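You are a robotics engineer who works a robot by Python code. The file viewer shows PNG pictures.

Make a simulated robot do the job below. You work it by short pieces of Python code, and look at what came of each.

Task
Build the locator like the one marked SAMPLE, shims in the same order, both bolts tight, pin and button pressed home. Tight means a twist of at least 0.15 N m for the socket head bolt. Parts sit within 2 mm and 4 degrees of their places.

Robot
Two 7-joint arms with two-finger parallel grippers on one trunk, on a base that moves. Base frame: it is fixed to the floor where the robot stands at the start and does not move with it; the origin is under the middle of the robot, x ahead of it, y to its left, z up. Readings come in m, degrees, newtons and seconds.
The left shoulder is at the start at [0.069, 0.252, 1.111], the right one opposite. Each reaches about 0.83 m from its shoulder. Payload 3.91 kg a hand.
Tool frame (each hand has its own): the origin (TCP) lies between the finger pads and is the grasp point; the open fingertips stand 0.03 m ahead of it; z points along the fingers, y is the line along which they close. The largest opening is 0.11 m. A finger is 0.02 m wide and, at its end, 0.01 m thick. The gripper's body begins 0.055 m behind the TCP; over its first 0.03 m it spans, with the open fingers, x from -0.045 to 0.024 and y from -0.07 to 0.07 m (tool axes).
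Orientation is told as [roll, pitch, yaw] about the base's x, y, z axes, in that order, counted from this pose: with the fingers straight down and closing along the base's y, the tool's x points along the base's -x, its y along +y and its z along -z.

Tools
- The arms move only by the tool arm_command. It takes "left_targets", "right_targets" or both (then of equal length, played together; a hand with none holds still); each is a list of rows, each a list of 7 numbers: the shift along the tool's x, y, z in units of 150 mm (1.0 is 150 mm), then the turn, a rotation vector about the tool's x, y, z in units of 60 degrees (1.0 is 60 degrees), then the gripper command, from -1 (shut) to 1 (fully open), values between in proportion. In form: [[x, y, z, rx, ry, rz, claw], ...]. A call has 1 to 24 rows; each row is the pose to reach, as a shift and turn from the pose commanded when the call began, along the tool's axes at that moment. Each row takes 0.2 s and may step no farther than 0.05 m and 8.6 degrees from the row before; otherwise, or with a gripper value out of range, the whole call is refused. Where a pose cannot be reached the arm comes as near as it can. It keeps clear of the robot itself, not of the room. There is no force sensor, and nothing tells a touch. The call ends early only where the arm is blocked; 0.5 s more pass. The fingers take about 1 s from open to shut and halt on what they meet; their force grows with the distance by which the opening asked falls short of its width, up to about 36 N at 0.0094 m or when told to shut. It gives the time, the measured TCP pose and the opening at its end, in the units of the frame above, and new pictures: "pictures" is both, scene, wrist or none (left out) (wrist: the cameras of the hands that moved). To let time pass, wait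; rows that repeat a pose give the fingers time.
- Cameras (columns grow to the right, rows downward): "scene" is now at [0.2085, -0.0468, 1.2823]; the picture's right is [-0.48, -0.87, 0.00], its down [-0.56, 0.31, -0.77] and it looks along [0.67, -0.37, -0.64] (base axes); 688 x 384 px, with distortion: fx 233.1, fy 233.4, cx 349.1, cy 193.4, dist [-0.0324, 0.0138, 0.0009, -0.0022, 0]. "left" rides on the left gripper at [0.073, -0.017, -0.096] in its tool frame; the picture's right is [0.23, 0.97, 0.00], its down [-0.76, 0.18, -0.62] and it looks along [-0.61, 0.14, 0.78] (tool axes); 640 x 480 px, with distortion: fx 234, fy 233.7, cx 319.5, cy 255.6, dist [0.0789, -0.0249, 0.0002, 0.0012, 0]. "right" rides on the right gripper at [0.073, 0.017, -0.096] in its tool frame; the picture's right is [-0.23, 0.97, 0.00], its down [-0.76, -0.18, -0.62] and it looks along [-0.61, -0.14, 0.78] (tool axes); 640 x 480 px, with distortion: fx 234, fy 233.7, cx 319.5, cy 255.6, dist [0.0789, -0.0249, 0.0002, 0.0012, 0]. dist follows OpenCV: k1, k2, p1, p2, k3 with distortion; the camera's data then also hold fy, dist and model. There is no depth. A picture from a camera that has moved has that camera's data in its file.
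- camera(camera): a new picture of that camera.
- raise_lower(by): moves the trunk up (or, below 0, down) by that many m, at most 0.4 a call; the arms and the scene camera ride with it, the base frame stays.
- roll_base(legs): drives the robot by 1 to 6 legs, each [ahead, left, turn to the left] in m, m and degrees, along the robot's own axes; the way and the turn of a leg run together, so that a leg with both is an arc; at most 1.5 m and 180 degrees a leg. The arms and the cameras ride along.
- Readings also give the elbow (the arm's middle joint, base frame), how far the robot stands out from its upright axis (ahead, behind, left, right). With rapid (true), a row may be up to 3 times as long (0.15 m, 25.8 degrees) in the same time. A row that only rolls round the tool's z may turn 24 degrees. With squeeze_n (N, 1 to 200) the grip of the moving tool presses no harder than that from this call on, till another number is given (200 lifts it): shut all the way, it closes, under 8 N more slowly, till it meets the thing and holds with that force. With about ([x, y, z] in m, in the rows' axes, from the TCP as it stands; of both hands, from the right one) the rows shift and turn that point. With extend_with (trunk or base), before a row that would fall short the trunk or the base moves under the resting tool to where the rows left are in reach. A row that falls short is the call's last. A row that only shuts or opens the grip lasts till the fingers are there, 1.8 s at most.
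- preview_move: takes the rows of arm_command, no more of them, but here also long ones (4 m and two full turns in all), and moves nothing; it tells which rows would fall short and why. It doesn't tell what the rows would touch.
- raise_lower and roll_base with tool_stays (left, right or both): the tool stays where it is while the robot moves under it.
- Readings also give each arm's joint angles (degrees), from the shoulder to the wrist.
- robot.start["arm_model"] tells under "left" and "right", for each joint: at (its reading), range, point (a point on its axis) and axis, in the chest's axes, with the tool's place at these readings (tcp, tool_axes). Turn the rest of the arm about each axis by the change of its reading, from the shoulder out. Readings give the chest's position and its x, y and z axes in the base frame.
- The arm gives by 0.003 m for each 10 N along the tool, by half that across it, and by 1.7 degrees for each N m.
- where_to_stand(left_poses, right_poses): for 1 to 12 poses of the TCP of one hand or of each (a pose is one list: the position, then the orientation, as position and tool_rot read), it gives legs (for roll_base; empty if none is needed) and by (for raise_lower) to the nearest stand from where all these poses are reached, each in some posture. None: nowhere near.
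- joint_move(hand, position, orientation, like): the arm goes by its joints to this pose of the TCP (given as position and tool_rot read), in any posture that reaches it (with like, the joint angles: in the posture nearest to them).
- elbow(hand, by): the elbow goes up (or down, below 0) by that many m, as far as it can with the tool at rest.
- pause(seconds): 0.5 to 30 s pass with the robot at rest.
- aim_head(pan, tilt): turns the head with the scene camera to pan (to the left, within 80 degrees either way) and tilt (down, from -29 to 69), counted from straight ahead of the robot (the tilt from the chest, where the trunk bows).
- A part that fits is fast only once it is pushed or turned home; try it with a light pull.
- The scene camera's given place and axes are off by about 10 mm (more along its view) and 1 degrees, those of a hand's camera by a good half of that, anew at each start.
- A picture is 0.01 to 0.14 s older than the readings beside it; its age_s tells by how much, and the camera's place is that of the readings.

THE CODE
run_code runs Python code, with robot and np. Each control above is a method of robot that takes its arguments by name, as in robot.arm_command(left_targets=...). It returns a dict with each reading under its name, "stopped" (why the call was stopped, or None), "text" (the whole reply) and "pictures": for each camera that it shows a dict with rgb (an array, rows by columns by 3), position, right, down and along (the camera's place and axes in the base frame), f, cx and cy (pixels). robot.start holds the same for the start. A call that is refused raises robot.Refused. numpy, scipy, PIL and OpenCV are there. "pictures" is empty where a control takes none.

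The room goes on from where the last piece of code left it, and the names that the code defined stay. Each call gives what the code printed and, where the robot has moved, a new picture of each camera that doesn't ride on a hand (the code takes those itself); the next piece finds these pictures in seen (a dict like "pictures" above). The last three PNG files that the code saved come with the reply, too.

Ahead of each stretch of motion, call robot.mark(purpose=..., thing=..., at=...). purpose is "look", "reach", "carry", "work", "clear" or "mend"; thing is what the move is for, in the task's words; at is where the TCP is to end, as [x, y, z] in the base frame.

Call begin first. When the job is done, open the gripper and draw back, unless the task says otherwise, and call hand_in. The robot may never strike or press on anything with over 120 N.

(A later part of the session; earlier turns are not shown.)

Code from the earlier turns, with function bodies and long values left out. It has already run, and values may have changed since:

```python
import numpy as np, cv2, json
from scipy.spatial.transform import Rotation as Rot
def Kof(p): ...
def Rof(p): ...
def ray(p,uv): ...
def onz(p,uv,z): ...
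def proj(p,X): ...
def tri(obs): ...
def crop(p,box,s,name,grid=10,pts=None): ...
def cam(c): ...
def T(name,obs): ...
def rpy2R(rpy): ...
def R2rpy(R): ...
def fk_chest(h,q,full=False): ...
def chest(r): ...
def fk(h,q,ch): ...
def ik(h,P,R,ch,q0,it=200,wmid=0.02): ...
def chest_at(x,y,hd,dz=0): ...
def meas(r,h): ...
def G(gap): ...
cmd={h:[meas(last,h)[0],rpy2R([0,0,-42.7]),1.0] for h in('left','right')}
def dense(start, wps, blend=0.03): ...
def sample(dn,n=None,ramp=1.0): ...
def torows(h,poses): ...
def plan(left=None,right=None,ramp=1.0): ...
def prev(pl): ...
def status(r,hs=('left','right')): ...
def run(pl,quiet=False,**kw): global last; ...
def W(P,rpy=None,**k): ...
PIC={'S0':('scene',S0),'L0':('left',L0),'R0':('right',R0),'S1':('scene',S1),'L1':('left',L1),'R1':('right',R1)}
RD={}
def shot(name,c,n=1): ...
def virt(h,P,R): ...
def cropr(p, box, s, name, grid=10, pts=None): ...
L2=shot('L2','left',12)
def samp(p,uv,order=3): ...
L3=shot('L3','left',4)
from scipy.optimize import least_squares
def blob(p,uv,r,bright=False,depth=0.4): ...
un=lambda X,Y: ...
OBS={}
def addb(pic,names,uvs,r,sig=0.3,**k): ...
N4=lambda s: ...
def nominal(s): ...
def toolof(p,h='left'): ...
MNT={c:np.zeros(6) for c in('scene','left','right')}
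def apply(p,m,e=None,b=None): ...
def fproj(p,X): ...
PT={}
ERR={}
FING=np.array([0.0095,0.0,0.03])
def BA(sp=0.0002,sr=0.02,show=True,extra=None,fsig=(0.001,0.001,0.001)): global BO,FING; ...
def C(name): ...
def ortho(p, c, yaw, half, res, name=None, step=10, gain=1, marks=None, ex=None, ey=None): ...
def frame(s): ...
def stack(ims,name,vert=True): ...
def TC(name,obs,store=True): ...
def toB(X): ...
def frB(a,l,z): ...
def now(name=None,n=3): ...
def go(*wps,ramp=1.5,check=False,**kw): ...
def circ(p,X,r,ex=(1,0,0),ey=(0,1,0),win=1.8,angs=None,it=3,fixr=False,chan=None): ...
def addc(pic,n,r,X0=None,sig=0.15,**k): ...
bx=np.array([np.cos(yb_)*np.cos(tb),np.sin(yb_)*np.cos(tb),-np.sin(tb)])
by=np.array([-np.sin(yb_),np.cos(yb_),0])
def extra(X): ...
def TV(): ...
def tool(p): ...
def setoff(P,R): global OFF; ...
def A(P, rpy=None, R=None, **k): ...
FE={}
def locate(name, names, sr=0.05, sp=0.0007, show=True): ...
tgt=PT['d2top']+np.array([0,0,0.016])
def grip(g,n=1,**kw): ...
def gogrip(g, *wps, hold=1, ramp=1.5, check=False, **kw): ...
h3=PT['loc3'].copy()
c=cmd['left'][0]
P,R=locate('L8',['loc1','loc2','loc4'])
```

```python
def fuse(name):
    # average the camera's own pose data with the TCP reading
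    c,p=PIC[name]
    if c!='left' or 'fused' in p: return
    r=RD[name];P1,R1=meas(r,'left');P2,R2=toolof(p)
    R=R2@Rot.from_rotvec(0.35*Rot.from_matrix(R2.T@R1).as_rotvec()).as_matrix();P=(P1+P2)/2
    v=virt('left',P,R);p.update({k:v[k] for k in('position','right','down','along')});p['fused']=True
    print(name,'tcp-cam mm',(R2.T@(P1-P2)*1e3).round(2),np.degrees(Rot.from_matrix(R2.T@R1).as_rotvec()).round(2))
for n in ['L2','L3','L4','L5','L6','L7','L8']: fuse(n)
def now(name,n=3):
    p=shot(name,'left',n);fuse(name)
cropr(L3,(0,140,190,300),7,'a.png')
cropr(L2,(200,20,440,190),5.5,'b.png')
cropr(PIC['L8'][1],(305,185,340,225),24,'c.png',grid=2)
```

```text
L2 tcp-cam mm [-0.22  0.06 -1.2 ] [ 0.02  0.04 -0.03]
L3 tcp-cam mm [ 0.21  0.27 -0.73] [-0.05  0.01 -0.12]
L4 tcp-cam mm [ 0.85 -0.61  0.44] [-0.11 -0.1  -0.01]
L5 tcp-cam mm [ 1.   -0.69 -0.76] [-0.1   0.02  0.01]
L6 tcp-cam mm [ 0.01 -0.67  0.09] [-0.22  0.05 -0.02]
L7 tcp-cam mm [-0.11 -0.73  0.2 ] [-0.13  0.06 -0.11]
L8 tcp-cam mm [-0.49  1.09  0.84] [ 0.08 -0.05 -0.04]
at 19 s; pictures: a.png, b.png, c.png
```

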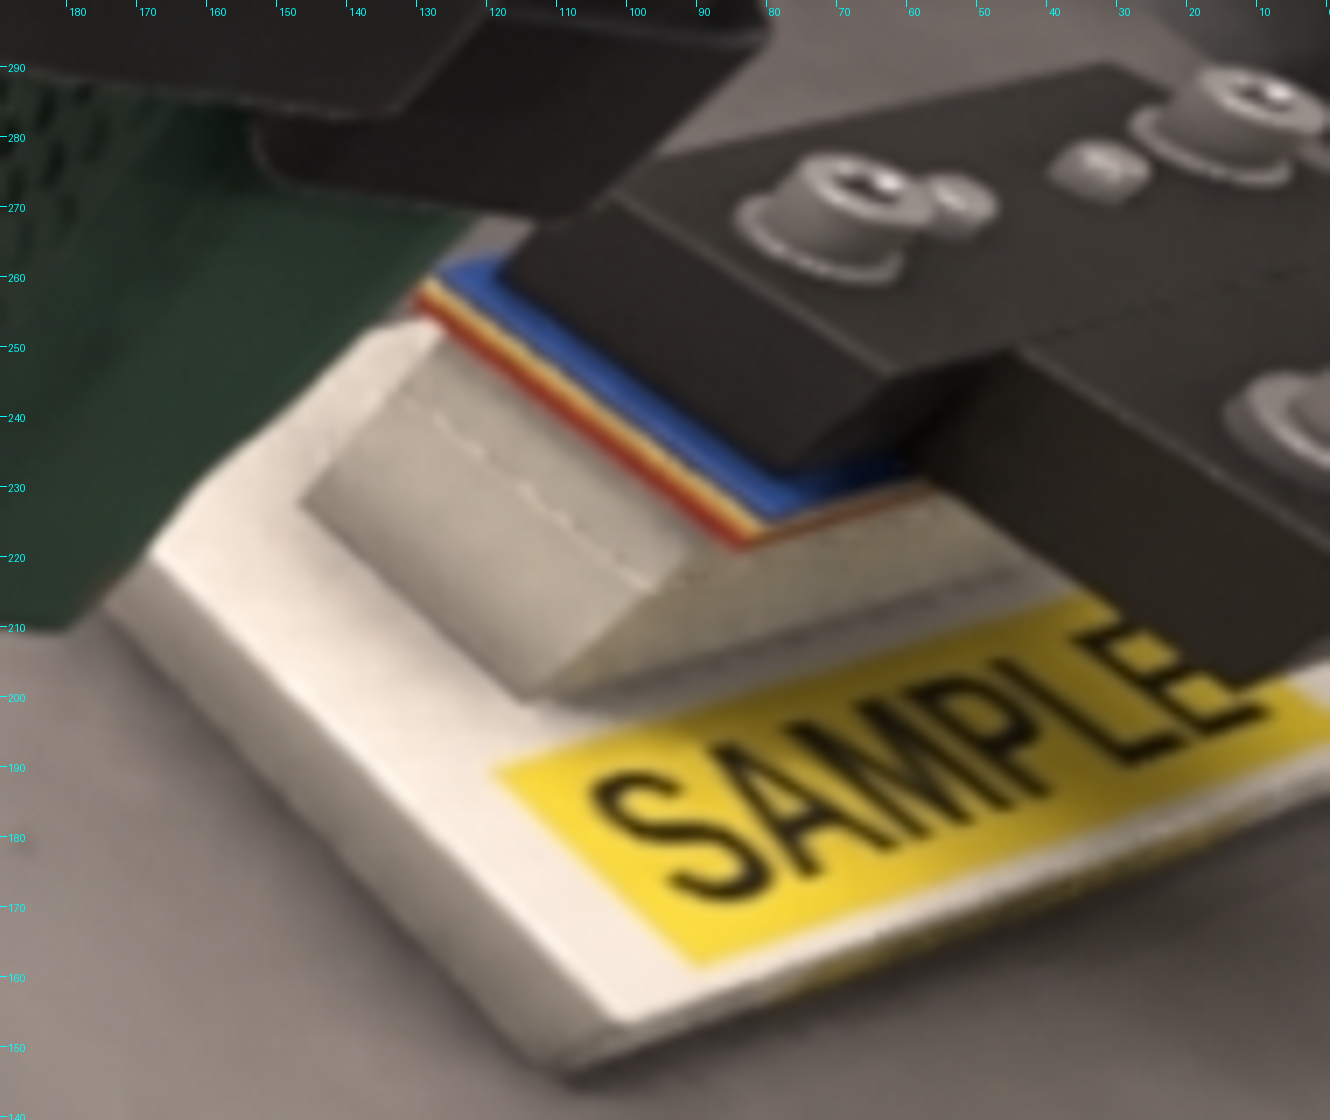

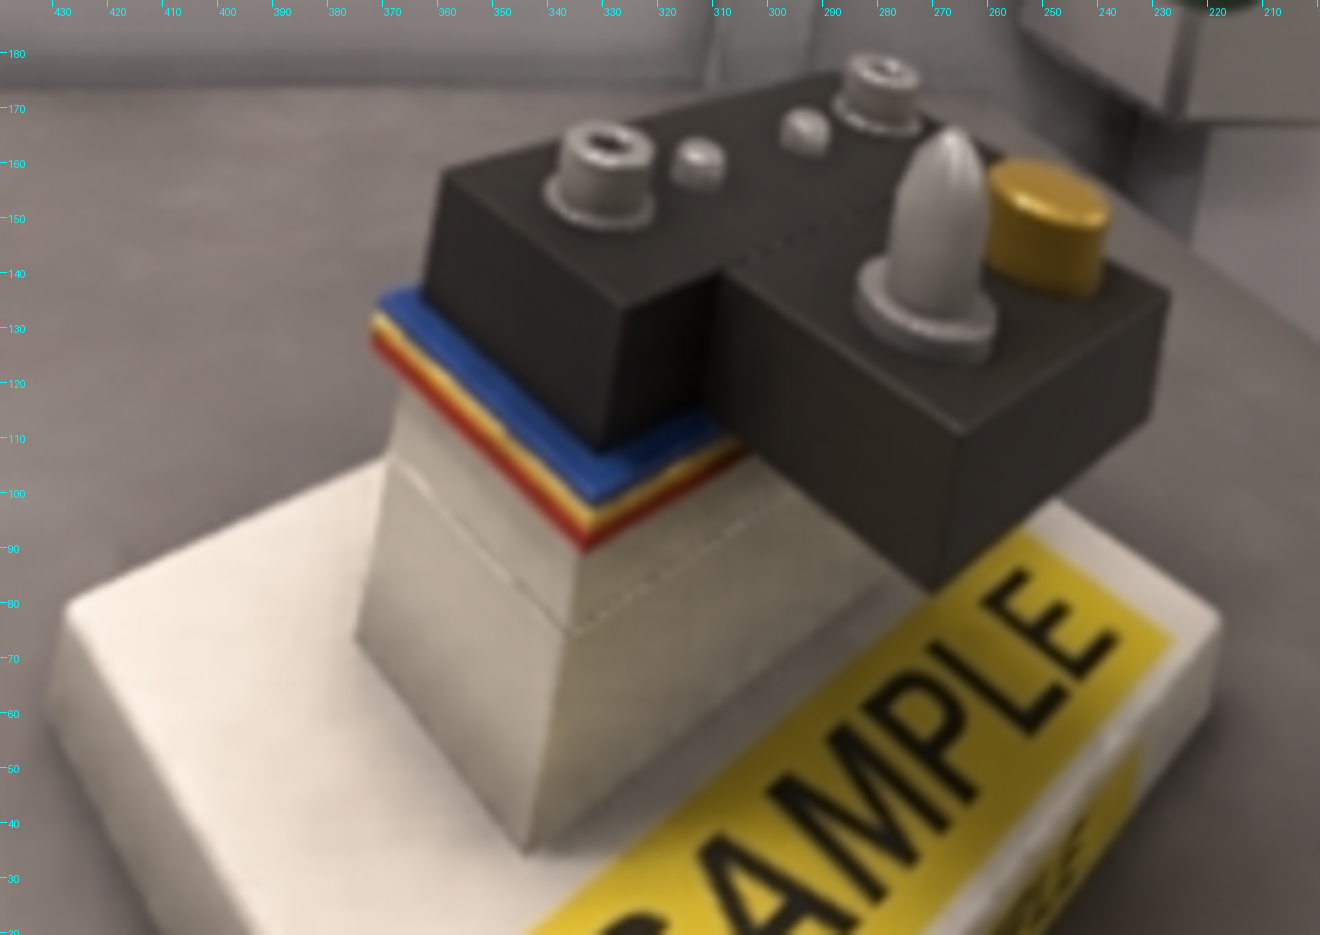

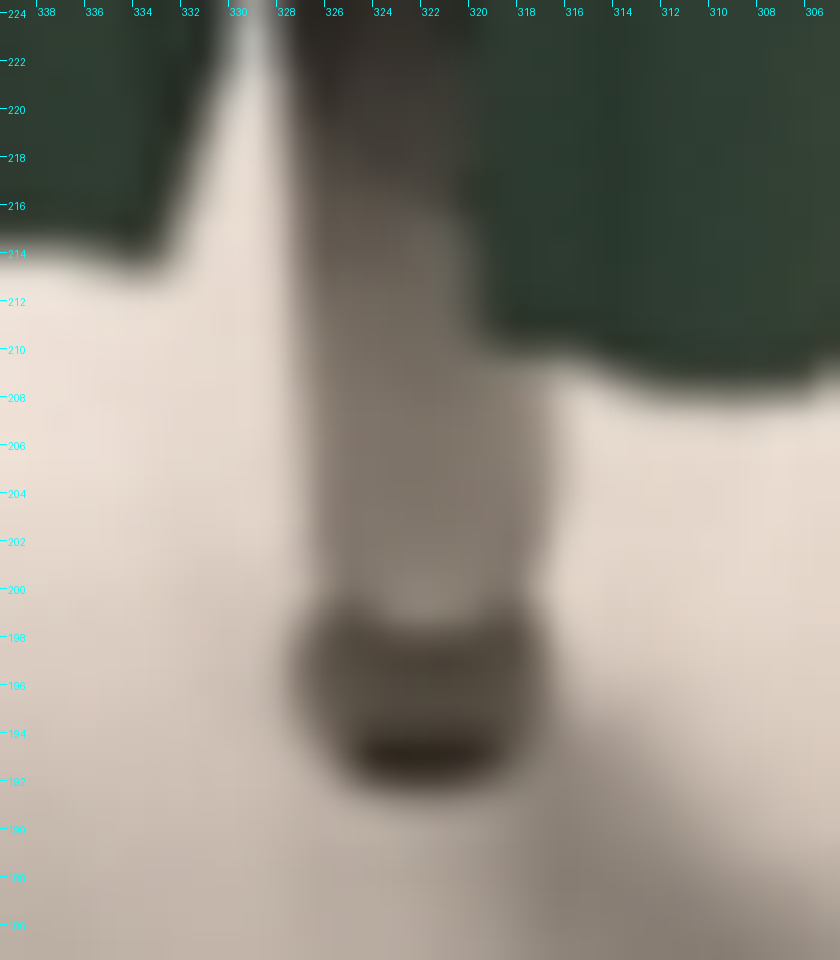

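```python
sn=['s_bBL','s_bFL','s_bIn','s_bolt1','s_bolt2','s_rFL','s_rBL','s_bFLlo','s_bBLlo','s_redFL','s_d2']
addb('L2',sn,[(359.2,158.3),(326,133.4),(308,140.3),(328.8,163.6),(279,177),(343.8,33.8),(375,73.3),(330.6,107.3),(362.6,135.8),(333.3,89.3),(293,168)],0,0.4)
addb('L3',sn,[(101.8,271.7),(62.3,245.7),(45,249.7),(65.8,273),(9.8,286),(114.3,198.8),(146.8,227.6),(78,231.8),(118,260.3),(83.3,220.6),(31.5,277)],0,0.5)
addb('S1',['s_bBL','s_bolt1','s_bolt2','s_rBL'],[(501,138.7),(514,138.4),(538.5,133.6),(488.3,161.6)],0,0.5)
sd=BA(sp=0.0004,sr=0.05,extra=extra)
for n in sn: print(n,PT[n],(sd[n]*1e3).round(1))
for s in('red','yel','blk','loc'): print(s,frame(s))
P,R=tool(C('L8'));print('hole in tool',R.T@(PT['loc3']-P),R2rpy(R))
```

```text
cost 48.092785593661 n 613 246
scene [ -2.67   6.16 -14.81] [ 0.08 -0.57 -0.73] sd [1.01 1.54 0.84] [0.15 0.1  0.07]
left [-3.55 -0.4  -4.21] [-0.19  0.72 -0.18] sd [0.2  0.64 0.69] [0.08 0.06 0.06]
right [ 1.27  2.62 -2.27] [-0.38 -0.26 -0.18] sd [2.75 4.1  1.4 ] [0.42 0.26 0.13]
BO [-0.0001  0.0011 -0.001 ] FING [0.0098 0.0007 0.0288] [0.0002 0.0002 0.001 ]
L0 rms 0.32 max 1.4 (array([0.06, 0.14, 0.01]), array([ 0.01, -0.01,  0.01]))
L1 rms 0.26 max 0.89 (array([-0.09, -0.25,  0.11]), array([-0.02, -0.03, -0.04]))
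L2 rms 0.11 max 0.28 (array([ 0.05,  0.14, -0.48]), array([0.02, 0.01, 0.01]))
L3 rms 0.19 max 0.74 (array([-0.02, -0.05,  0.5 ]), array([-0.05, -0.  ,  0.02]))
L4 rms 0.15 max 0.42 (array([-0.29,  0.44, -0.65]), array([0.05, 0.05, 0.01]))
L5 rms 0.05 max 0.13 (array([ 0.43, -0.44,  0.12]), array([-0.03, -0.01, -0.02]))
L6 rms 0.02 max 0.05 (array([-0.07, -0.14,  0.11]), array([-0.01,  0.  ,  0.04]))
L7 rms 0.03 max 0.06 (array([-0.04, -0.11,  0.13]), array([-0., -0., -0.]))
L8 rms 0.03 max 0.05 (array([ 0.05,  0.23, -0.07]), array([ 0.01, -0.  , -0.  ]))
R0 rms 0.26 max 0.95 (array([0.01, 0.01, 0.02]), array([-0., -0., -0.]))
S0 rms 0.1 max 0.47 (array([-0.07, -0.13,  0.04]), array([-0.02,  0.01, -0.02]))
S1 rms 0.25 max 0.69 (array([-0.  ,  0.04, -0.04]), array([0.01, 0.  , 0.  ]))
S4 rms 0.09 max 0.32 (array([0.02, 0.11, 0.  ]), array([ 0.01, -0.  ,  0.02]))
fing rms 0.23 max 0.54 
s_bBL [ 0.5548 -0.7149  0.972 ] [1.2 1.5 1.2]
s_bFL [ 0.5228 -0.7219  0.9674] [0.9 1.5 1.2]
s_bIn [ 0.5226 -0.7409  0.9675] [1.  1.8 1.3]
s_bolt1 [ 0.543  -0.7355  0.9775] [1.1 1.6 1.2]
s_bolt2 [ 0.5444 -0.8083  0.9773] [1.3 2.6 1.3]
s_rFL [ 0.5222 -0.7215  0.8989] [1.  1.6 1.8]
s_rBL [ 0.5619 -0.721   0.8985] [1.2 1.6 1.8]
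s_bFLlo [ 0.5226 -0.7218  0.9494] [1.  1.6 1.4]
s_bBLlo [ 0.5612 -0.7213  0.9495] [1.2 1.5 1.4]
s_redFL [ 0.5178 -0.7168  0.942 ] [0.9 1.5 1.4]
s_d2 [ 0.5441 -0.7858  0.9717] [1.3 2.5 1.4]
red (array([ 0.6175, -0.1597,  0.9003]), np.float64(-23.753221477692065), np.float64(0.9997538682890877), np.float64(-0.00012252762602489464))
yel (array([0.6143, 0.0019, 0.8993]), np.float64(-23.881030782474014), np.float64(0.9999116243930477), np.float64(-0.004938228339052209))
blk (array([ 0.7727, -0.0657,  0.9088]), np.float64(-23.84969259622808), np.float64(1.0002563977113417), np.float64(0.009814584913969816))
loc (array([ 0.5403, -0.4939,  0.9396]), np.float64(-2.488952840766032), np.float64(1.0001809637290167), np.float64(0.0007215796796551597))
hole in tool [0.0001 0.0004 0.0711] [-0.2369  0.131  -2.7301]
at 19 s; pictures: none, as the robot has not moved
```

```python
del OBS[('L3','s_bBL')];del PT['s_bBL'];del OBS[('S1','s_bBL')]
sd=BA(sp=0.0004,sr=0.05,extra=extra,show=False);print(MNT['left'][:3],np.degrees(MNT['left'][3:]),FING)
for n in sn[1:]: print(n,PT[n])
P,R=tool(C('L7'));dt=R.T@(PT['d2top']-P);print('dowel top in tool',dt)
P,R=tool(C('L8'));print('hole in tool',R.T@(PT['loc3']-P),R2rpy(R),PT['loc3']);setoff(P,R)
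v=TV();print('tip px',fproj(v,[[dt[0],0,dt[2]+0.043],[dt[0]+0.003,0,dt[2]+0.045]]))
Rg=rpy2R([0,0,-2.6]);tipt=np.array([dt[0],-0.0002,dt[2]+0.045])
def tcp_for(pt_tool,X,R): return np.array(X)-R@pt_tool
hov=tcp_for(tipt,PT['loc3'],Rg)
go(A(hov+[0,0,0.004],R=Rg,v=0.006,b=0),A(hov+[0,0,-0.008],R=Rg,v=0.004))
now('L9');P,R=locate('L9',['loc1','loc2','loc4']);print('hole in tool',R.T@(PT['loc3']-P));setoff(P,R)
cropr(PIC['L9'][1],(280,180,380,255),12,'a.png',grid=5,pts=fproj(C('L9'),[PT['loc3'],P+R@np.array([dt[0],0,dt[2]])]))
```

```text
[-0.0036 -0.0004 -0.0041] [-0.1903  0.7195 -0.1787] [0.0098 0.0007 0.0288]
s_bFL [ 0.5229 -0.7221  0.9673]
s_bIn [ 0.5227 -0.7411  0.9674]
s_bolt1 [ 0.5432 -0.7357  0.9774]
s_bolt2 [ 0.5445 -0.8084  0.9772]
s_rFL [ 0.5223 -0.7217  0.8987]
s_rBL [ 0.562  -0.7212  0.8983]
s_bFLlo [ 0.5227 -0.722   0.9493]
s_bBLlo [ 0.5614 -0.7215  0.9494]
s_redFL [ 0.5179 -0.717   0.9418]
s_d2 [ 0.5443 -0.786   0.9715]
dowel top in tool [ 0.0007 -0.0006  0.0142]
hole in tool [0.     0.0004 0.0712] [-0.2365  0.1304 -2.7302] [ 0.5397 -0.5079  0.9395]
offset cmd-actual mm [0.33 0.14 0.33] [ 0.23 -0.14  0.13]
tip px [[321.825  203.9038]
 [322.8003 198.8985]]
left t=20.7 P=[ 0.5413 -0.5059  1.0004] rot=[-0.1, -0.5, -2.2] gap=0.0063 dP(mm)=[0.6 1.7 9.4] dR=[-0.35 -0.36  0.27] q=[130.4, 12.4, -94.7, 68.6, -79.3, 91.9, -83.7]
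L9 tcp-cam mm [-0.09  1.23 -0.34] [-0.08 -0.09  0.01]
L9 3 holes, rms px 0.07 corr mm [-0.61 -1.27 -0.2 ] [-0.02  0.01  0.02] tool [ 0.5406 -0.5078  1.    ] [-0.17 -0.43 -2.18]
hole in tool [0.0013 0.     0.0605]
offset cmd-actual mm [ 0.13  0.17 -9.  ] [ 0.42  0.28 -0.29]
at 21 s; pictures: scene, a.png
```

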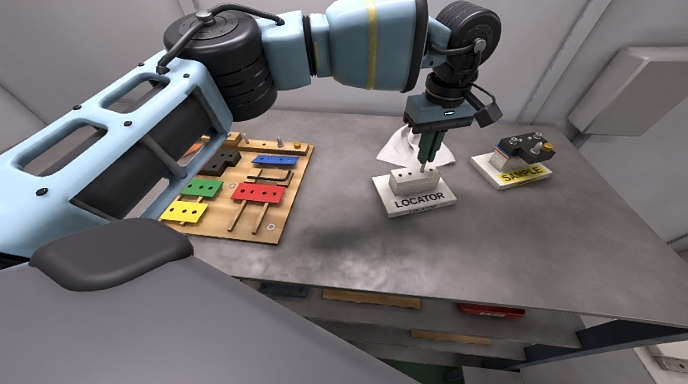

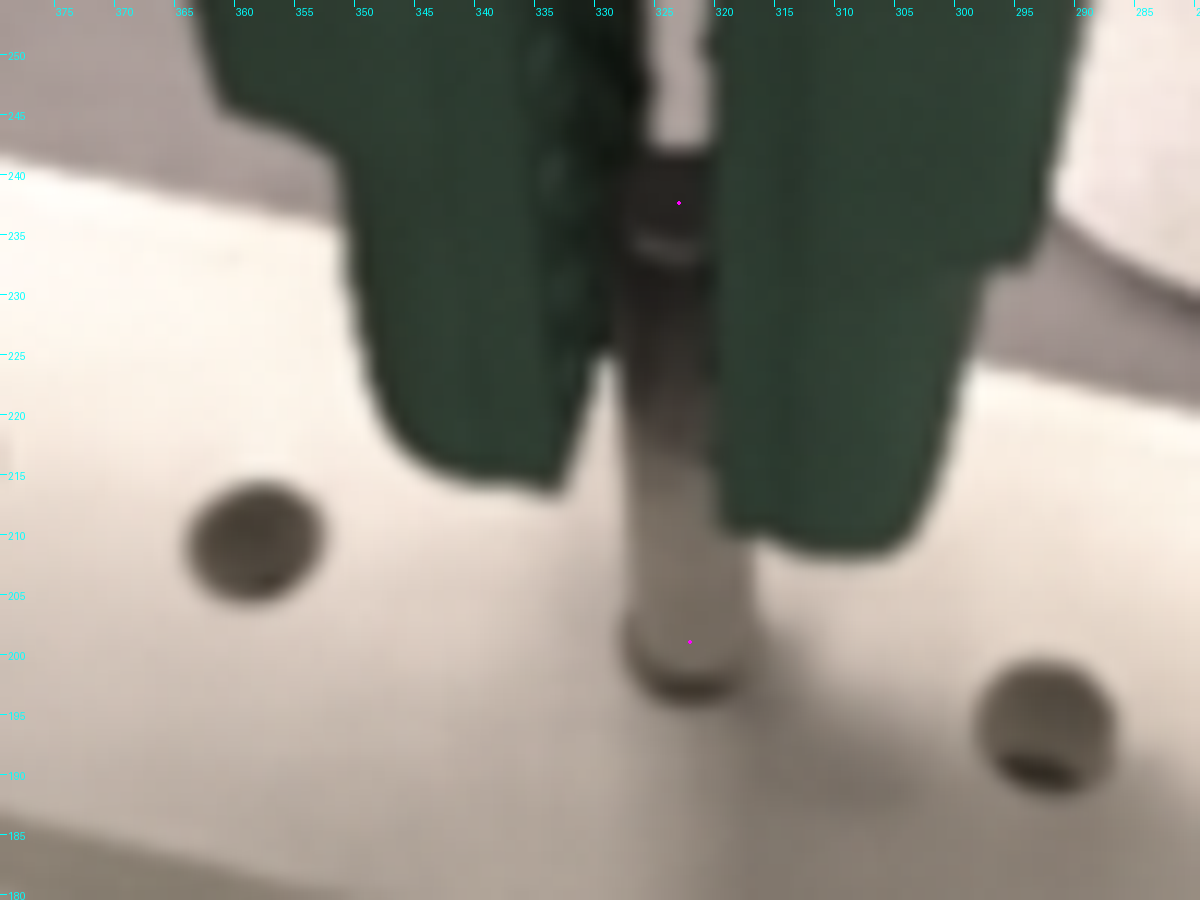

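```python
robot.mark(purpose='mend',thing='right dowel, caught on the rim of its hole',at=[0.5397,-0.5079,1.001])
c=cmd['left'][0]
go(W(c+[0,0,0.0102],v=0.006,b=0.001),W(c+[-0.0008,0,0.0107],v=0.003),ramp=1)
now('L10',6);P,R=locate('L10',['loc1','loc2','loc4']);print('hole in tool',R.T@(PT['loc3']-P));setoff(P,R)
def ring(Pc,r,R=np.eye(3),n=24): 
    t=np.linspace(0,2*np.pi,n,endpoint=False);return np.array(Pc)+(np.stack([np.cos(t),np.sin(t),0*t],1)*r)@R.T
pts=np.vstack([fproj(C('L10'),ring(PT['loc3'],0.0043)),fproj(TV(),ring([-0.0002,0,0.0595],0.004))])
cropr(PIC['L10'][1],(305,188,340,220),28,'a.png',grid=2,pts=pts)
cropr(PIC['L9'][1],(305,188,340,220),28,'b.png',grid=2,pts=fproj(C('L9'),ring(PT['loc3'],0.0043)))
```

```text
left t=21.7 P=[ 0.5396 -0.5075  1.001 ] rot=[0.1, -0.1, -2.2] gap=0.0063 dP(mm)=[-0.3  0.1 -0.7] dR=[-0.13  0.04  0.27] q=[130.5, 12.1, -94.5, 68.3, -79.0, 92.4, -83.7]
L10 tcp-cam mm [ 0.37 -0.46 -0.02] [ 0.06  0.01 -0.  ]
L10 3 holes, rms px 0.04 corr mm [-0.1  -1.17 -0.18] [-0.01  0.   -0.  ] tool [ 0.5397 -0.5085  1.0008] [ 0.13 -0.1  -2.2 ]
hole in tool [0.0001 0.0004 0.0613]
offset cmd-actual mm [0.24 0.86 0.9 ] [ 0.11 -0.03 -0.27]
at 22 s; pictures: scene, a.png, b.png
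```

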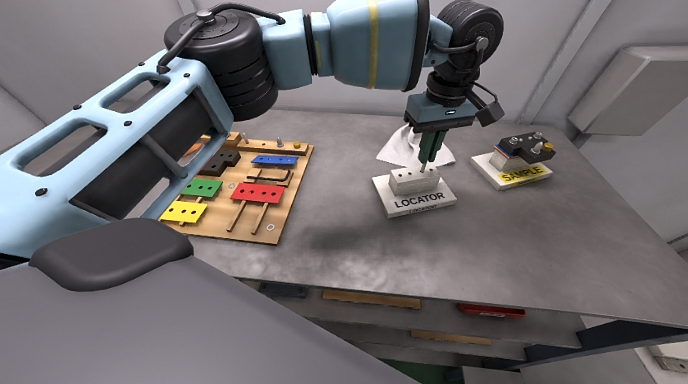

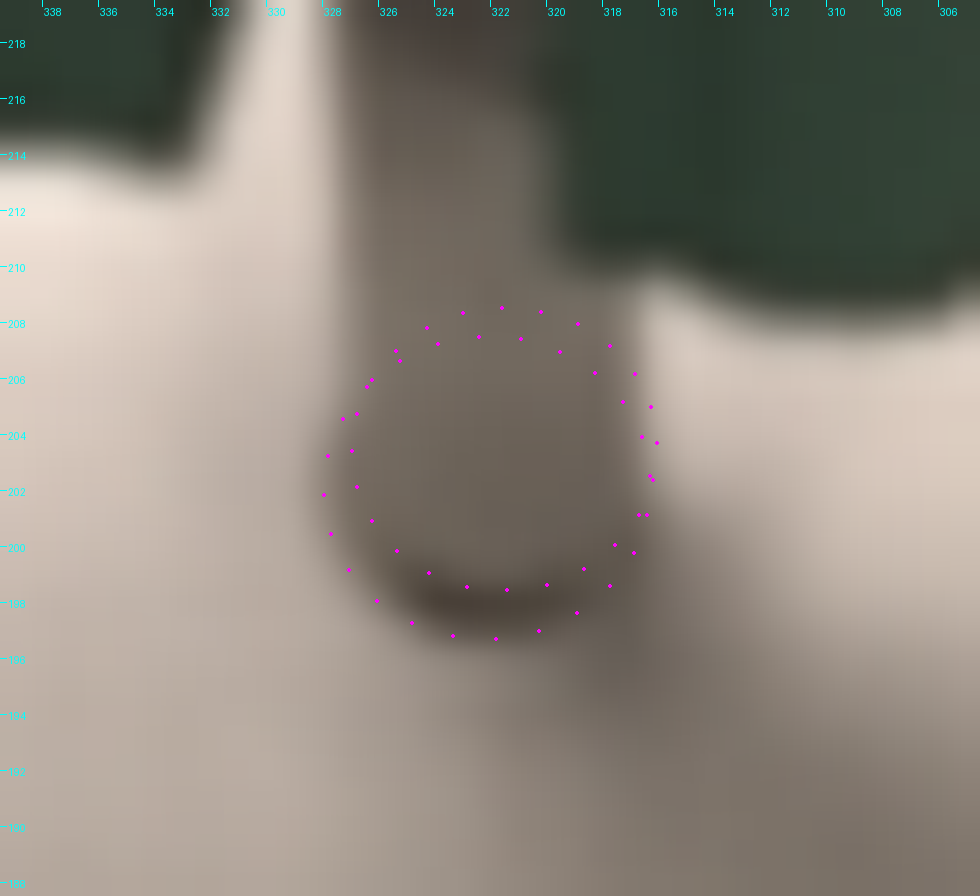

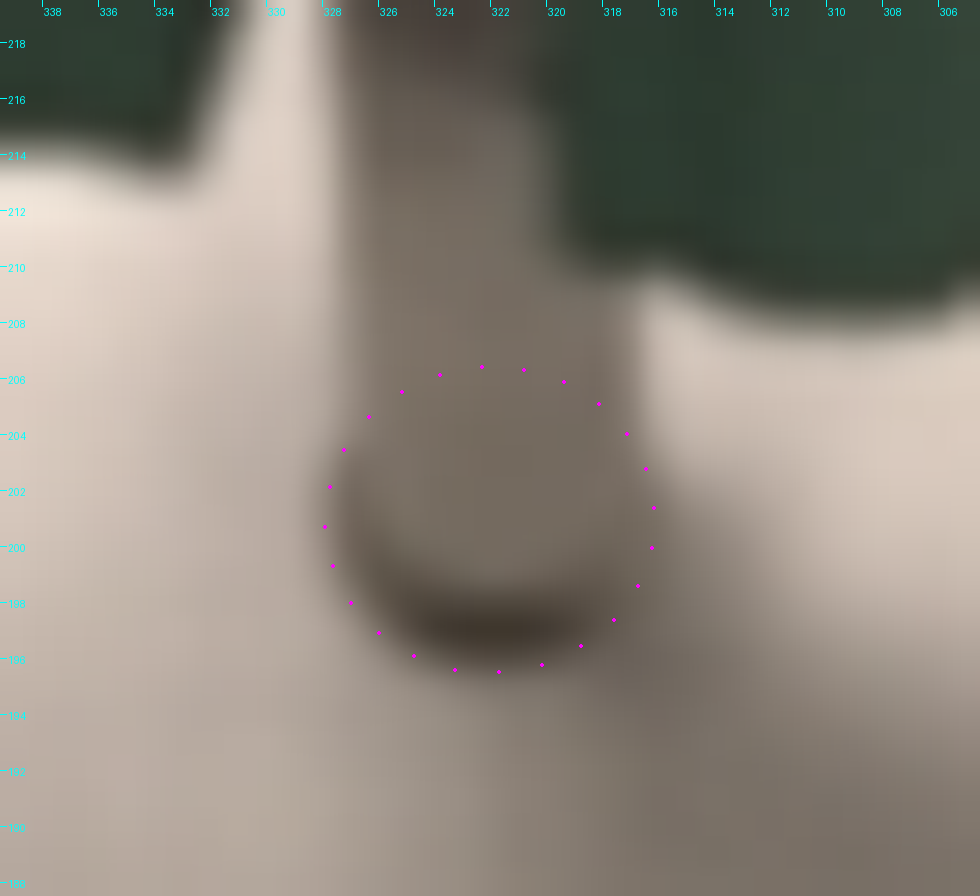

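```python
c=cmd['left'][0]
go(W(c+[-0.0005,0.0003,-0.0003],v=0.001,b=0),W(c+[-0.0005,0.0003,-0.005],v=0.002),ramp=1)
now('L11',4);P,R=locate('L11',['loc1','loc2','loc4']);print('hole in tool',R.T@(PT['loc3']-P));setoff(P,R)
cropr(PIC['L11'][1],(305,188,340,220),28,'a.png',grid=2,pts=fproj(C('L11'),ring(PT['loc3'],0.0043)))
```

```text
left t=22.8 P=[ 0.539  -0.5078  0.997 ] rot=[0.1, -0.1, -2.2] gap=0.0063 dP(mm)=[-0.4 -0.5  0.3] dR=[-0.13  0.04  0.27] q=[130.1, 12.3, -94.7, 68.7, -79.2, 91.9, -83.5]
L11 tcp-cam mm [-0.19 -0.23 -0.34] [-0.03  0.09 -0.04]
L11 3 holes, rms px 0.04 corr mm [ 0.73 -0.35 -0.06] [-0.01 -0.01  0.01] tool [ 0.5397 -0.508   0.9968] [ 0.07 -0.16 -2.22]
hole in tool [0.0001 0.     0.0573]
offset cmd-actual mm [-0.22  0.72 -0.06] [ 0.17  0.03 -0.25]
at 23 s; pictures: scene, a.png
```

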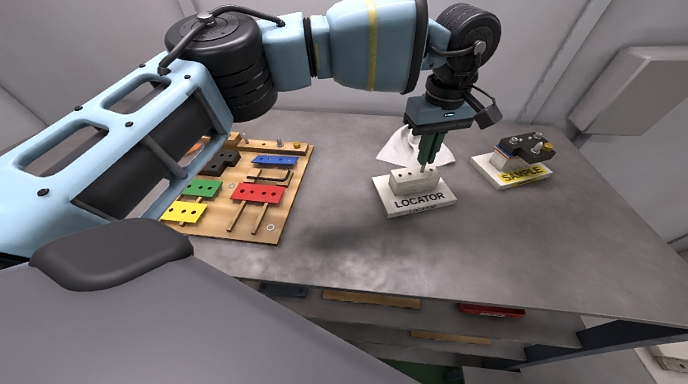

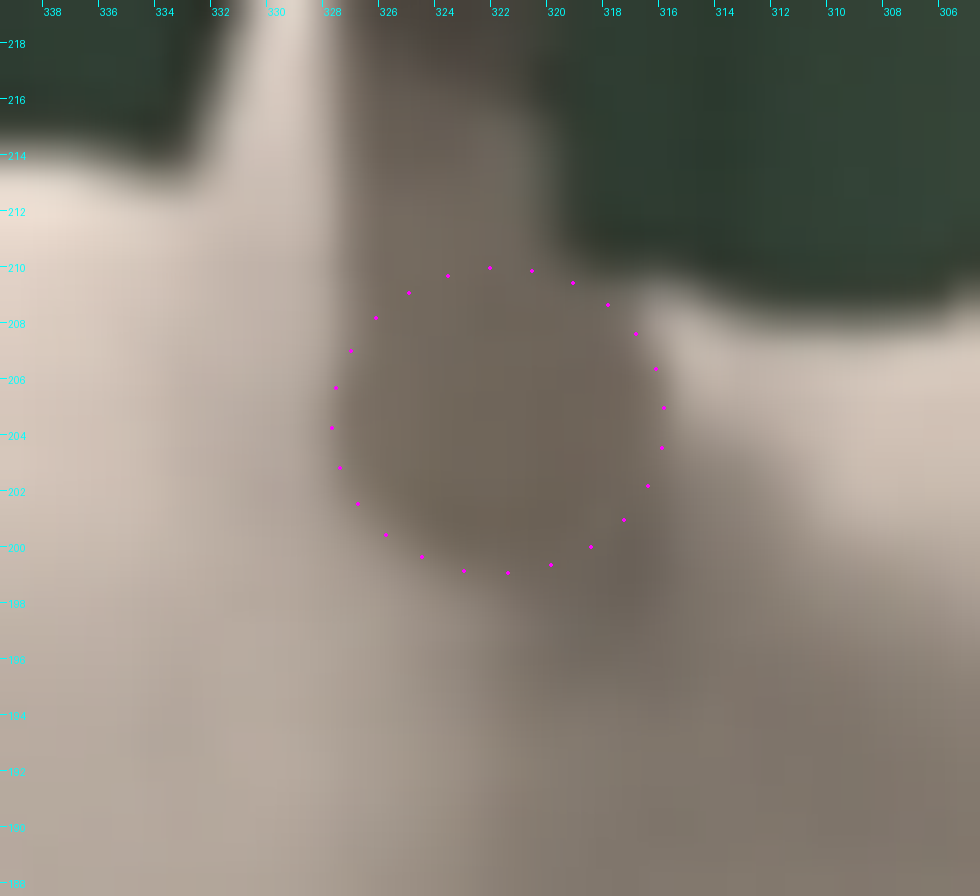

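```python
robot.mark(purpose='work',thing='press the right dowel home',at=[0.5397,-0.5079,0.984])
c=cmd['left'][0]
go(W(c+[0.0002,0,-0.022],v=0.005))
now('L12',4);P,R=locate('L12',['loc1','loc2','loc4']);print('hole in tool',R.T@(PT['loc3']-P),'cmd-actual',(cmd['left'][0]-P)*1e3)
cropr(PIC['L12'][1],(295,195,350,255),16,'a.png',grid=5,pts=fproj(TV(),[[dt[0],0,dt[2]]]))
```

```text
left t=24.2 P=[ 0.5382 -0.5071  0.9869] rot=[-0.4, -0.3, -2.2] gap=0.0063 dP(mm)=[-1.4  0.2 12.2] dR=[-0.64 -0.14  0.27] q=[129.0, 12.7, -94.9, 69.7, -80.3, 90.6, -83.0]
L12 tcp-cam mm [ 0.36  0.95 -2.08] [-0.12  0.15 -0.07]
L12 3 holes, rms px 0.03 corr mm [ 0.86  0.26 -0.13] [-0.   -0.01  0.01] tool [ 0.5392 -0.5073  0.9857] [-0.48 -0.4  -2.24]
hole in tool [-0.0002 -0.0002  0.0462] cmd-actual [  0.4037   0.0071 -11.034 ]
at 24 s; pictures: scene, a.png
```

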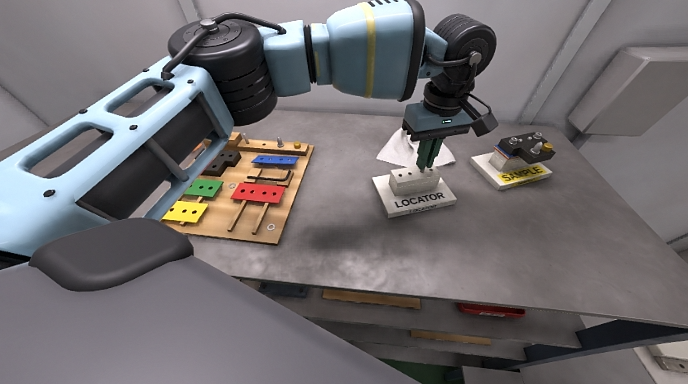

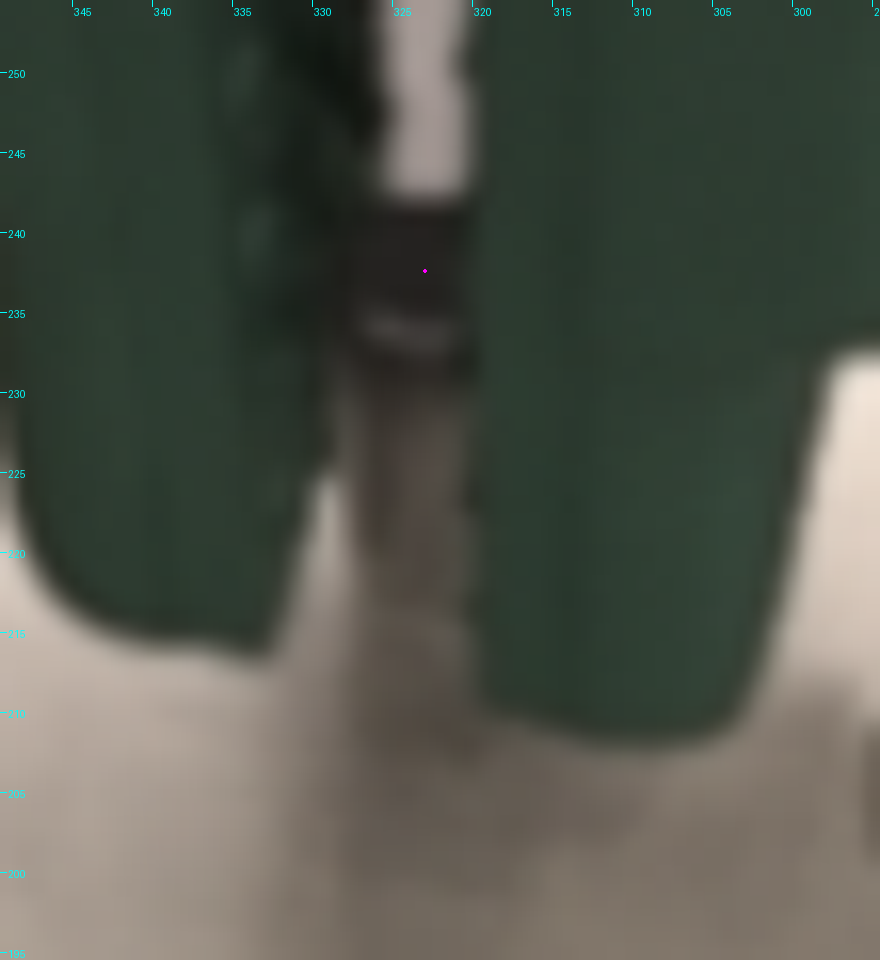

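```python
def onvert(p,uv,X):
    o,d=ray(p,uv);t=((np.array(X)-o)[:2]@d[:2])/(d[:2]@d[:2]);return (o+t*d)[2]
pL2=C('L2');X=PT['s_rFL']
print('seam',onvert(pL2,(335.8,74.5),X),'block bottom',onvert(pL2,(330.6,107.3),X),'top',onvert(pL2,(326,133.4),X),'riser foot',onvert(pL2,(343.8,33.8),X))
X=PT['s_redFL'];print([round(onvert(pL2,uv,X),4) for uv in[(333.3,89.3),(332.5,93.6),(332,97.2),(331.7,99.5)]])
robot.mark(purpose='work',thing='light pull on the right dowel',at=[0.5397,-0.5079,0.986])
c=cmd['left'][0]
go(W(c+[0,0,0.0145],v=0.006),ramp=1)
now('L13',4);P,R=locate('L13',['loc1','loc2','loc4']);print('hole in tool',R.T@(PT['loc3']-P),'cmd-actual',(cmd['left'][0]-P)*1e3)
```

```text
seam 0.9268837436949429 block bottom 0.949522251425413 top 0.9677865986716745 riser foot 0.8987311124567456
[np.float64(0.9419), np.float64(0.9447), np.float64(0.9471), np.float64(0.9486)]
left t=25.4 P=[ 0.5383 -0.507   0.9878] rot=[-0.1, -0.1, -2.2] gap=0.0063 dP(mm)=[-1.3  0.3 -1.4] dR=[-0.33  0.04  0.27] q=[129.2, 12.8, -94.7, 69.7, -80.0, 91.0, -83.1]
L13 tcp-cam mm [ 1.27 -0.83 -1.09] [ 0.    0.01 -0.12]
L13 3 holes, rms px 0.04 corr mm [ 0.56 -0.86 -0.39] [-0.01 -0.    0.  ] tool [ 0.5395 -0.5075  0.9869] [-0.11 -0.11 -2.27]
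hole in tool [-0.0001 -0.0003  0.0474] cmd-actual [0.1174 0.1808 2.347 ]
at 25 s; pictures: scene
```

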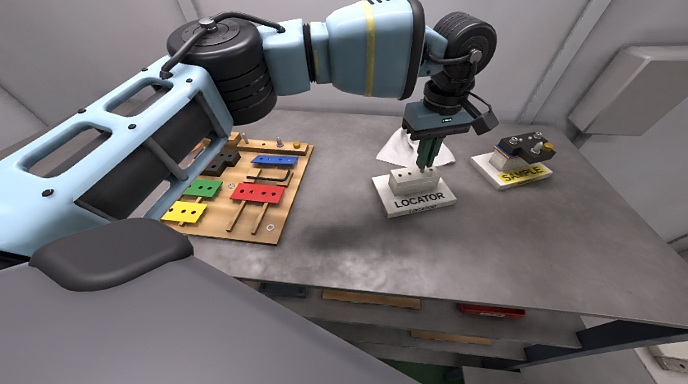

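```python
robot.mark(purpose='work',thing='press the right dowel home',at=[0.5397,-0.5079,0.9845])
c=cmd['left'][0]
go(W([c[0],c[1],0.9685],v=0.006))
now('L14',4);P,R=locate('L14',['loc1','loc2','loc4']);print('hole in tool',R.T@(PT['loc3']-P),'cmd-actual',(cmd['left'][0]-P)*1e3)
def prof(name,u,v0,v1):
    vv=np.arange(v0,v1,0.1);I=samp(PIC[name][1],np.stack([np.full_like(vv,u),vv],1)).mean(1);g=np.gradient(I);w=np.maximum(g-0.5*g.max(),0);return (w*vv).sum()/w.sum()
for n in['L7','L8','L9','L10','L11','L12','L13','L14']: print(n,'far edge of dowel top',round(prof(n,323,238,247),2))
```

```text
left t=26.8 P=[ 0.5386 -0.5066  0.9823] rot=[-0.6, -0.4, -2.2] gap=0.0063 dP(mm)=[-1.   0.7 13.8] dR=[-0.85 -0.23  0.27] q=[128.5, 12.9, -94.9, 70.0, -80.8, 90.2, -82.9]
L14 tcp-cam mm [ 0.09  0.15 -1.5 ] [0.02 0.05 0.03]
skip loc4 0.24 4.13
L14 2 holes, rms px 0.04 corr mm [ 0.41 -0.79 -0.25] [-0.01 -0.   -0.01] tool [ 0.5391 -0.5075  0.9813] [-0.6  -0.43 -2.19]
hole in tool [-0.0003  0.      0.0418] cmd-actual [  0.5718   0.1905 -12.7991]
L7 far edge of dowel top 242.28
L8 far edge of dowel top 242.19
L9 far edge of dowel top 242.19
L10 far edge of dowel top 242.19
L11 far edge of dowel top 242.19
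L12 far edge of dowel top 242.22
L13 far edge of dowel top 242.29
L14 far edge of dowel top 246.69
at 27 s; pictures: scene
```

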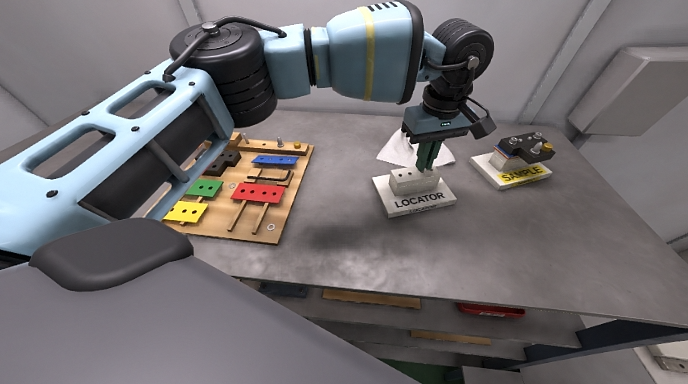

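```python
print(prof('L14',323,241,252), onz(TV(),(323,237.7+prof('L14',323,241,252)-242.2),0.0107))
def seq(*parts,ramp=1.5):
    # parts: lists of waypoints, or ('g',value) for a row that only changes the grip
    old=list(cmd['left']);out=[]
    for pt in parts:
        if isinstance(pt,tuple): c=cmd['left'];rows=[(c[0].copy(),c[1].copy(),pt[1])]*(pt[2] if len(pt)>2 else 1)
        else: rows=plan(left=pt,ramp=ramp)['left']
        out+=rows;cmd['left']=list(rows[-1])
    cmd['left']=old;return {'left':out}
def do(*parts,check=True,ramp=1.5,**kw):
    pl=seq(*parts,ramp=ramp)
    if check:
        r=prev(pl)
        if 'every row is in reach' not in r['text']: raise Exception('not in reach')
    return run(pl,**kw)
c=cmd['left'][0];up=np.array([c[0],c[1],0.9812]);d1=PT['d1top']
robot.mark(purpose='clear',thing='right dowel',at=[c[0],c[1],1.03])
do([W(up,v=0.012)],('g',G(0.017)),ramp=1,check=False)
robot.mark(purpose='reach',thing='left dowel',at=[d1[0],d1[1],d1[2]+0.015])
go(W(up+[0,0,0.05],v=0.025,b=0.02),W([d1[0]-0.01,d1[1]-0.01,1.02],[0,0,-22],b=0.035),W([d1[0],d1[1],d1[2]+0.037],[0,0,-24],v=0.02),check=True)
now('L15',4);P,R=locate('L15',N4('blk')+N4('blu')+['tg1','tg2']);print('dowel top in tool',R.T@(PT['d1top']-P));setoff(P,R)
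cropr(PIC['L15'][1],(280,180,400,260),10,'a.png',grid=5,pts=fproj(C('L15'),[PT['d1top'],PT['d1top']-[0,0,0.03]]))
```

```text
247.26632131649723 [-0.0005  0.0003  0.0107]
left t=28.0 P=[ 0.5402 -0.5067  0.9807] rot=[0.0, -0.3, -2.2] gap=0.0173 dP(mm)=[ 0.6  0.6 -0.5] dR=[-0.24 -0.16  0.27] q=[128.6, 12.7, -94.9, 69.7, -80.6, 90.8, -83.1]
16 rows: every row is in reach
left t=31.6 P=[ 0.8057 -0.1398  0.9701] rot=[0.0, 0.2, -23.8] gap=0.0173 dP(mm)=[-0.6  0.3 -2.1] dR=[0.08 0.18 0.2 ] q=[128.5, 65.7, -95.1, 78.2, -86.8, 94.5, -148.8]
L15 tcp-cam mm [-1.52  0.2   1.01] [-0.04  0.14 -0.09]
L15 10 holes, rms px 0.13 corr mm [-0.73  0.35  1.1 ] [ 0.    0.   -0.02] tool [ 0.8042 -0.1392  0.9717] [ -0.03   0.11 -23.87]
dowel top in tool [-0.0023  0.0001  0.0364]
offset cmd-actual mm [ 2.08 -0.83  0.55] [-0.02 -0.11 -0.13]
at 32 s; pictures: scene, a.png
```

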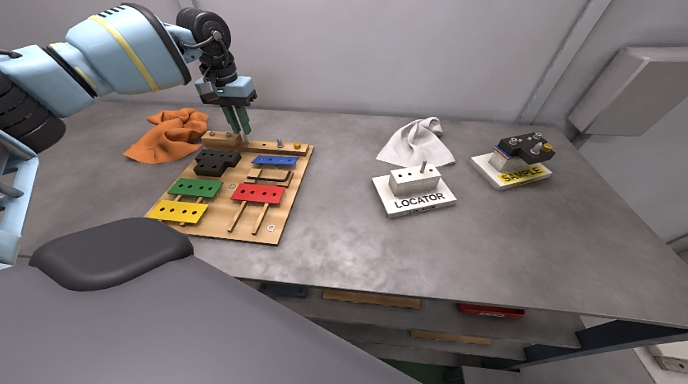

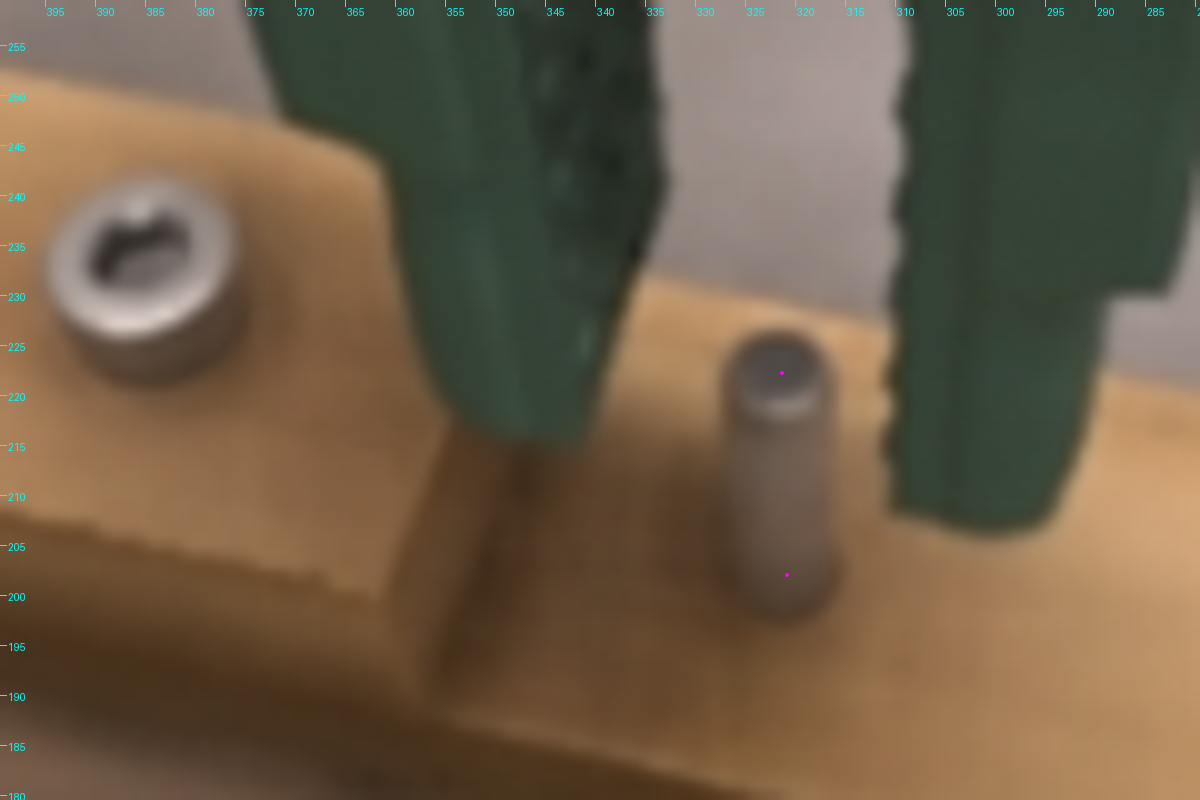

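```python
addb('L15',['d1top','bolt2'],[(321.5,222.2),(385.5,234)],0,0.3)
addb('L6',['d2top'],[(322.3,237.7)],0,0.3)
tgt=PT['d1top']+np.array([0,0,0.0145])
do([A(tgt+[0,0,0.014],[0,0,-24],v=0.008,b=0.004),A(tgt,[0,0,-24],v=0.007)],('g',-1))
now('L16',4);P,R=locate('L16',N4('blk')+N4('blu')+['tg1','tg2']);dt=R.T@(PT['d1top']-P);print('dowel top in tool',dt,R2rpy(R),prof('L16',323,236,250));setoff(P,R)
cropr(PIC['L16'][1],(285,180,360,260),12,'a.png',grid=5,pts=fproj(C('L16'),[PT['d1top'],PT['d1top']-[0,0,0.03]]))
```

```text
6 rows: every row is in reach
left t=33.4 P=[ 0.8075 -0.1394  0.9478] rot=[0.0, -0.3, -23.8] gap=0.0064 dP(mm)=[-0.9  1.5 -2.5] dR=[-0.1  -0.16  0.33] q=[126.0, 65.9, -95.4, 78.4, -87.6, 91.4, -148.8]
L16 tcp-cam mm [-0.08  0.88  1.32] [ 0.02  0.02 -0.05]
L16 9 holes, rms px 0.18 corr mm [-0.72 -0.26  0.5 ] [ 0.   -0.01 -0.04] tool [ 0.8066 -0.1401  0.949 ] [  0.02  -0.32 -23.88]
dowel top in tool [ 0.0003 -0.0001  0.0137] [  0.0213  -0.3206 -23.8794] 243.00920617028356
offset cmd-actual mm [ 1.8  -0.8   1.33] [ 0.09  0.19 -0.25]
at 33 s; pictures: scene, a.png
```

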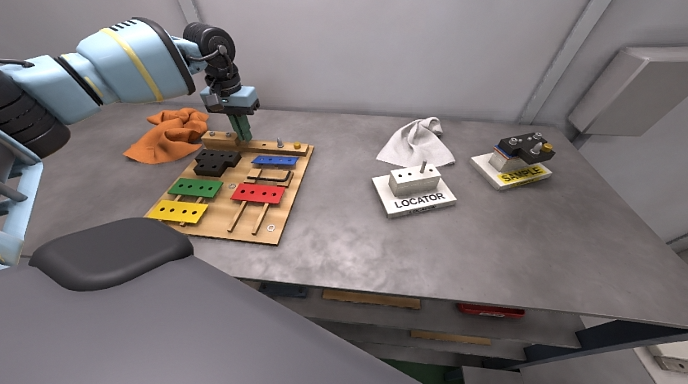

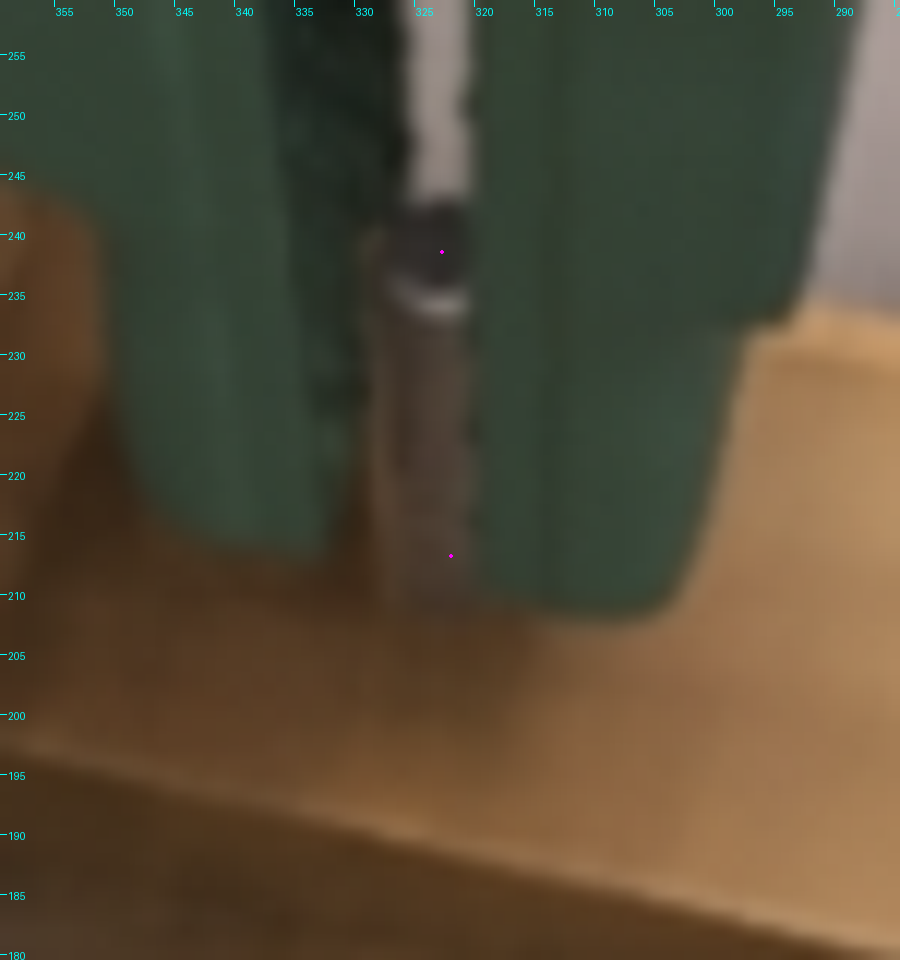

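```python
h2=PT['loc2'].copy()
robot.mark(purpose='carry',thing='left dowel into the locator',at=[h2[0],h2[1],0.985])
c=cmd['left'][0]
go(W(c+[0,0,0.022],v=0.012,b=0.002),W(c+[0,0,0.075],v=0.03,b=0.035),W([h2[0]+0.004,h2[1]+0.008,1.045],[0,0,-4],b=0.028),W([h2[0],h2[1]+0.0003,h2[2]+0.0645],[0.1,-0.1,-2.6],v=0.012),check=True)
now('L17',5);P,R=locate('L17',['loc1','loc4']);print('hole in tool',R.T@(PT['loc2']-P),prof('L17',323,236,250));setoff(P,R)
cropr(PIC['L17'][1],(260,170,380,245),10,'a.png',grid=5)
pts=np.vstack([fproj(C('L17'),ring(PT['loc2'],0.0043)),fproj(TV(),ring([0,0,0.059],0.004))])
cropr(PIC['L17'][1],(305,188,340,220),28,'b.png',grid=2,pts=pts)
S17=shot('S17','scene',8);crop(S17,(385,145,450,190),18,'c.png',grid=5)
```

```text
18 rows: every row is in reach
left t=37.5 P=[ 0.5404 -0.4796  1.0038] rot=[-0.1, -0.2, -2.6] gap=0.0064 dP(mm)=[-0.5  0.1 -0.2] dR=[-0.2  -0.09 -0.  ] q=[131.3, 17.7, -93.9, 76.8, -78.8, 92.4, -81.0]
L17 tcp-cam mm [ 0.32 -0.28 -1.14] [0.02 0.02 0.1 ]
L17 2 holes, rms px 0.02 corr mm [ 0.07 -0.72  0.38] [-0.01 -0.   -0.01] tool [ 0.5406 -0.4802  1.0036] [-0.09 -0.22 -2.54]
hole in tool [-0.      0.0004  0.0641] 242.91531520361892
offset cmd-actual mm [0.29 0.55 0.4 ] [ 0.2   0.11 -0.06]
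at 37 s; pictures: scene, a.png, b.png, c.png
```

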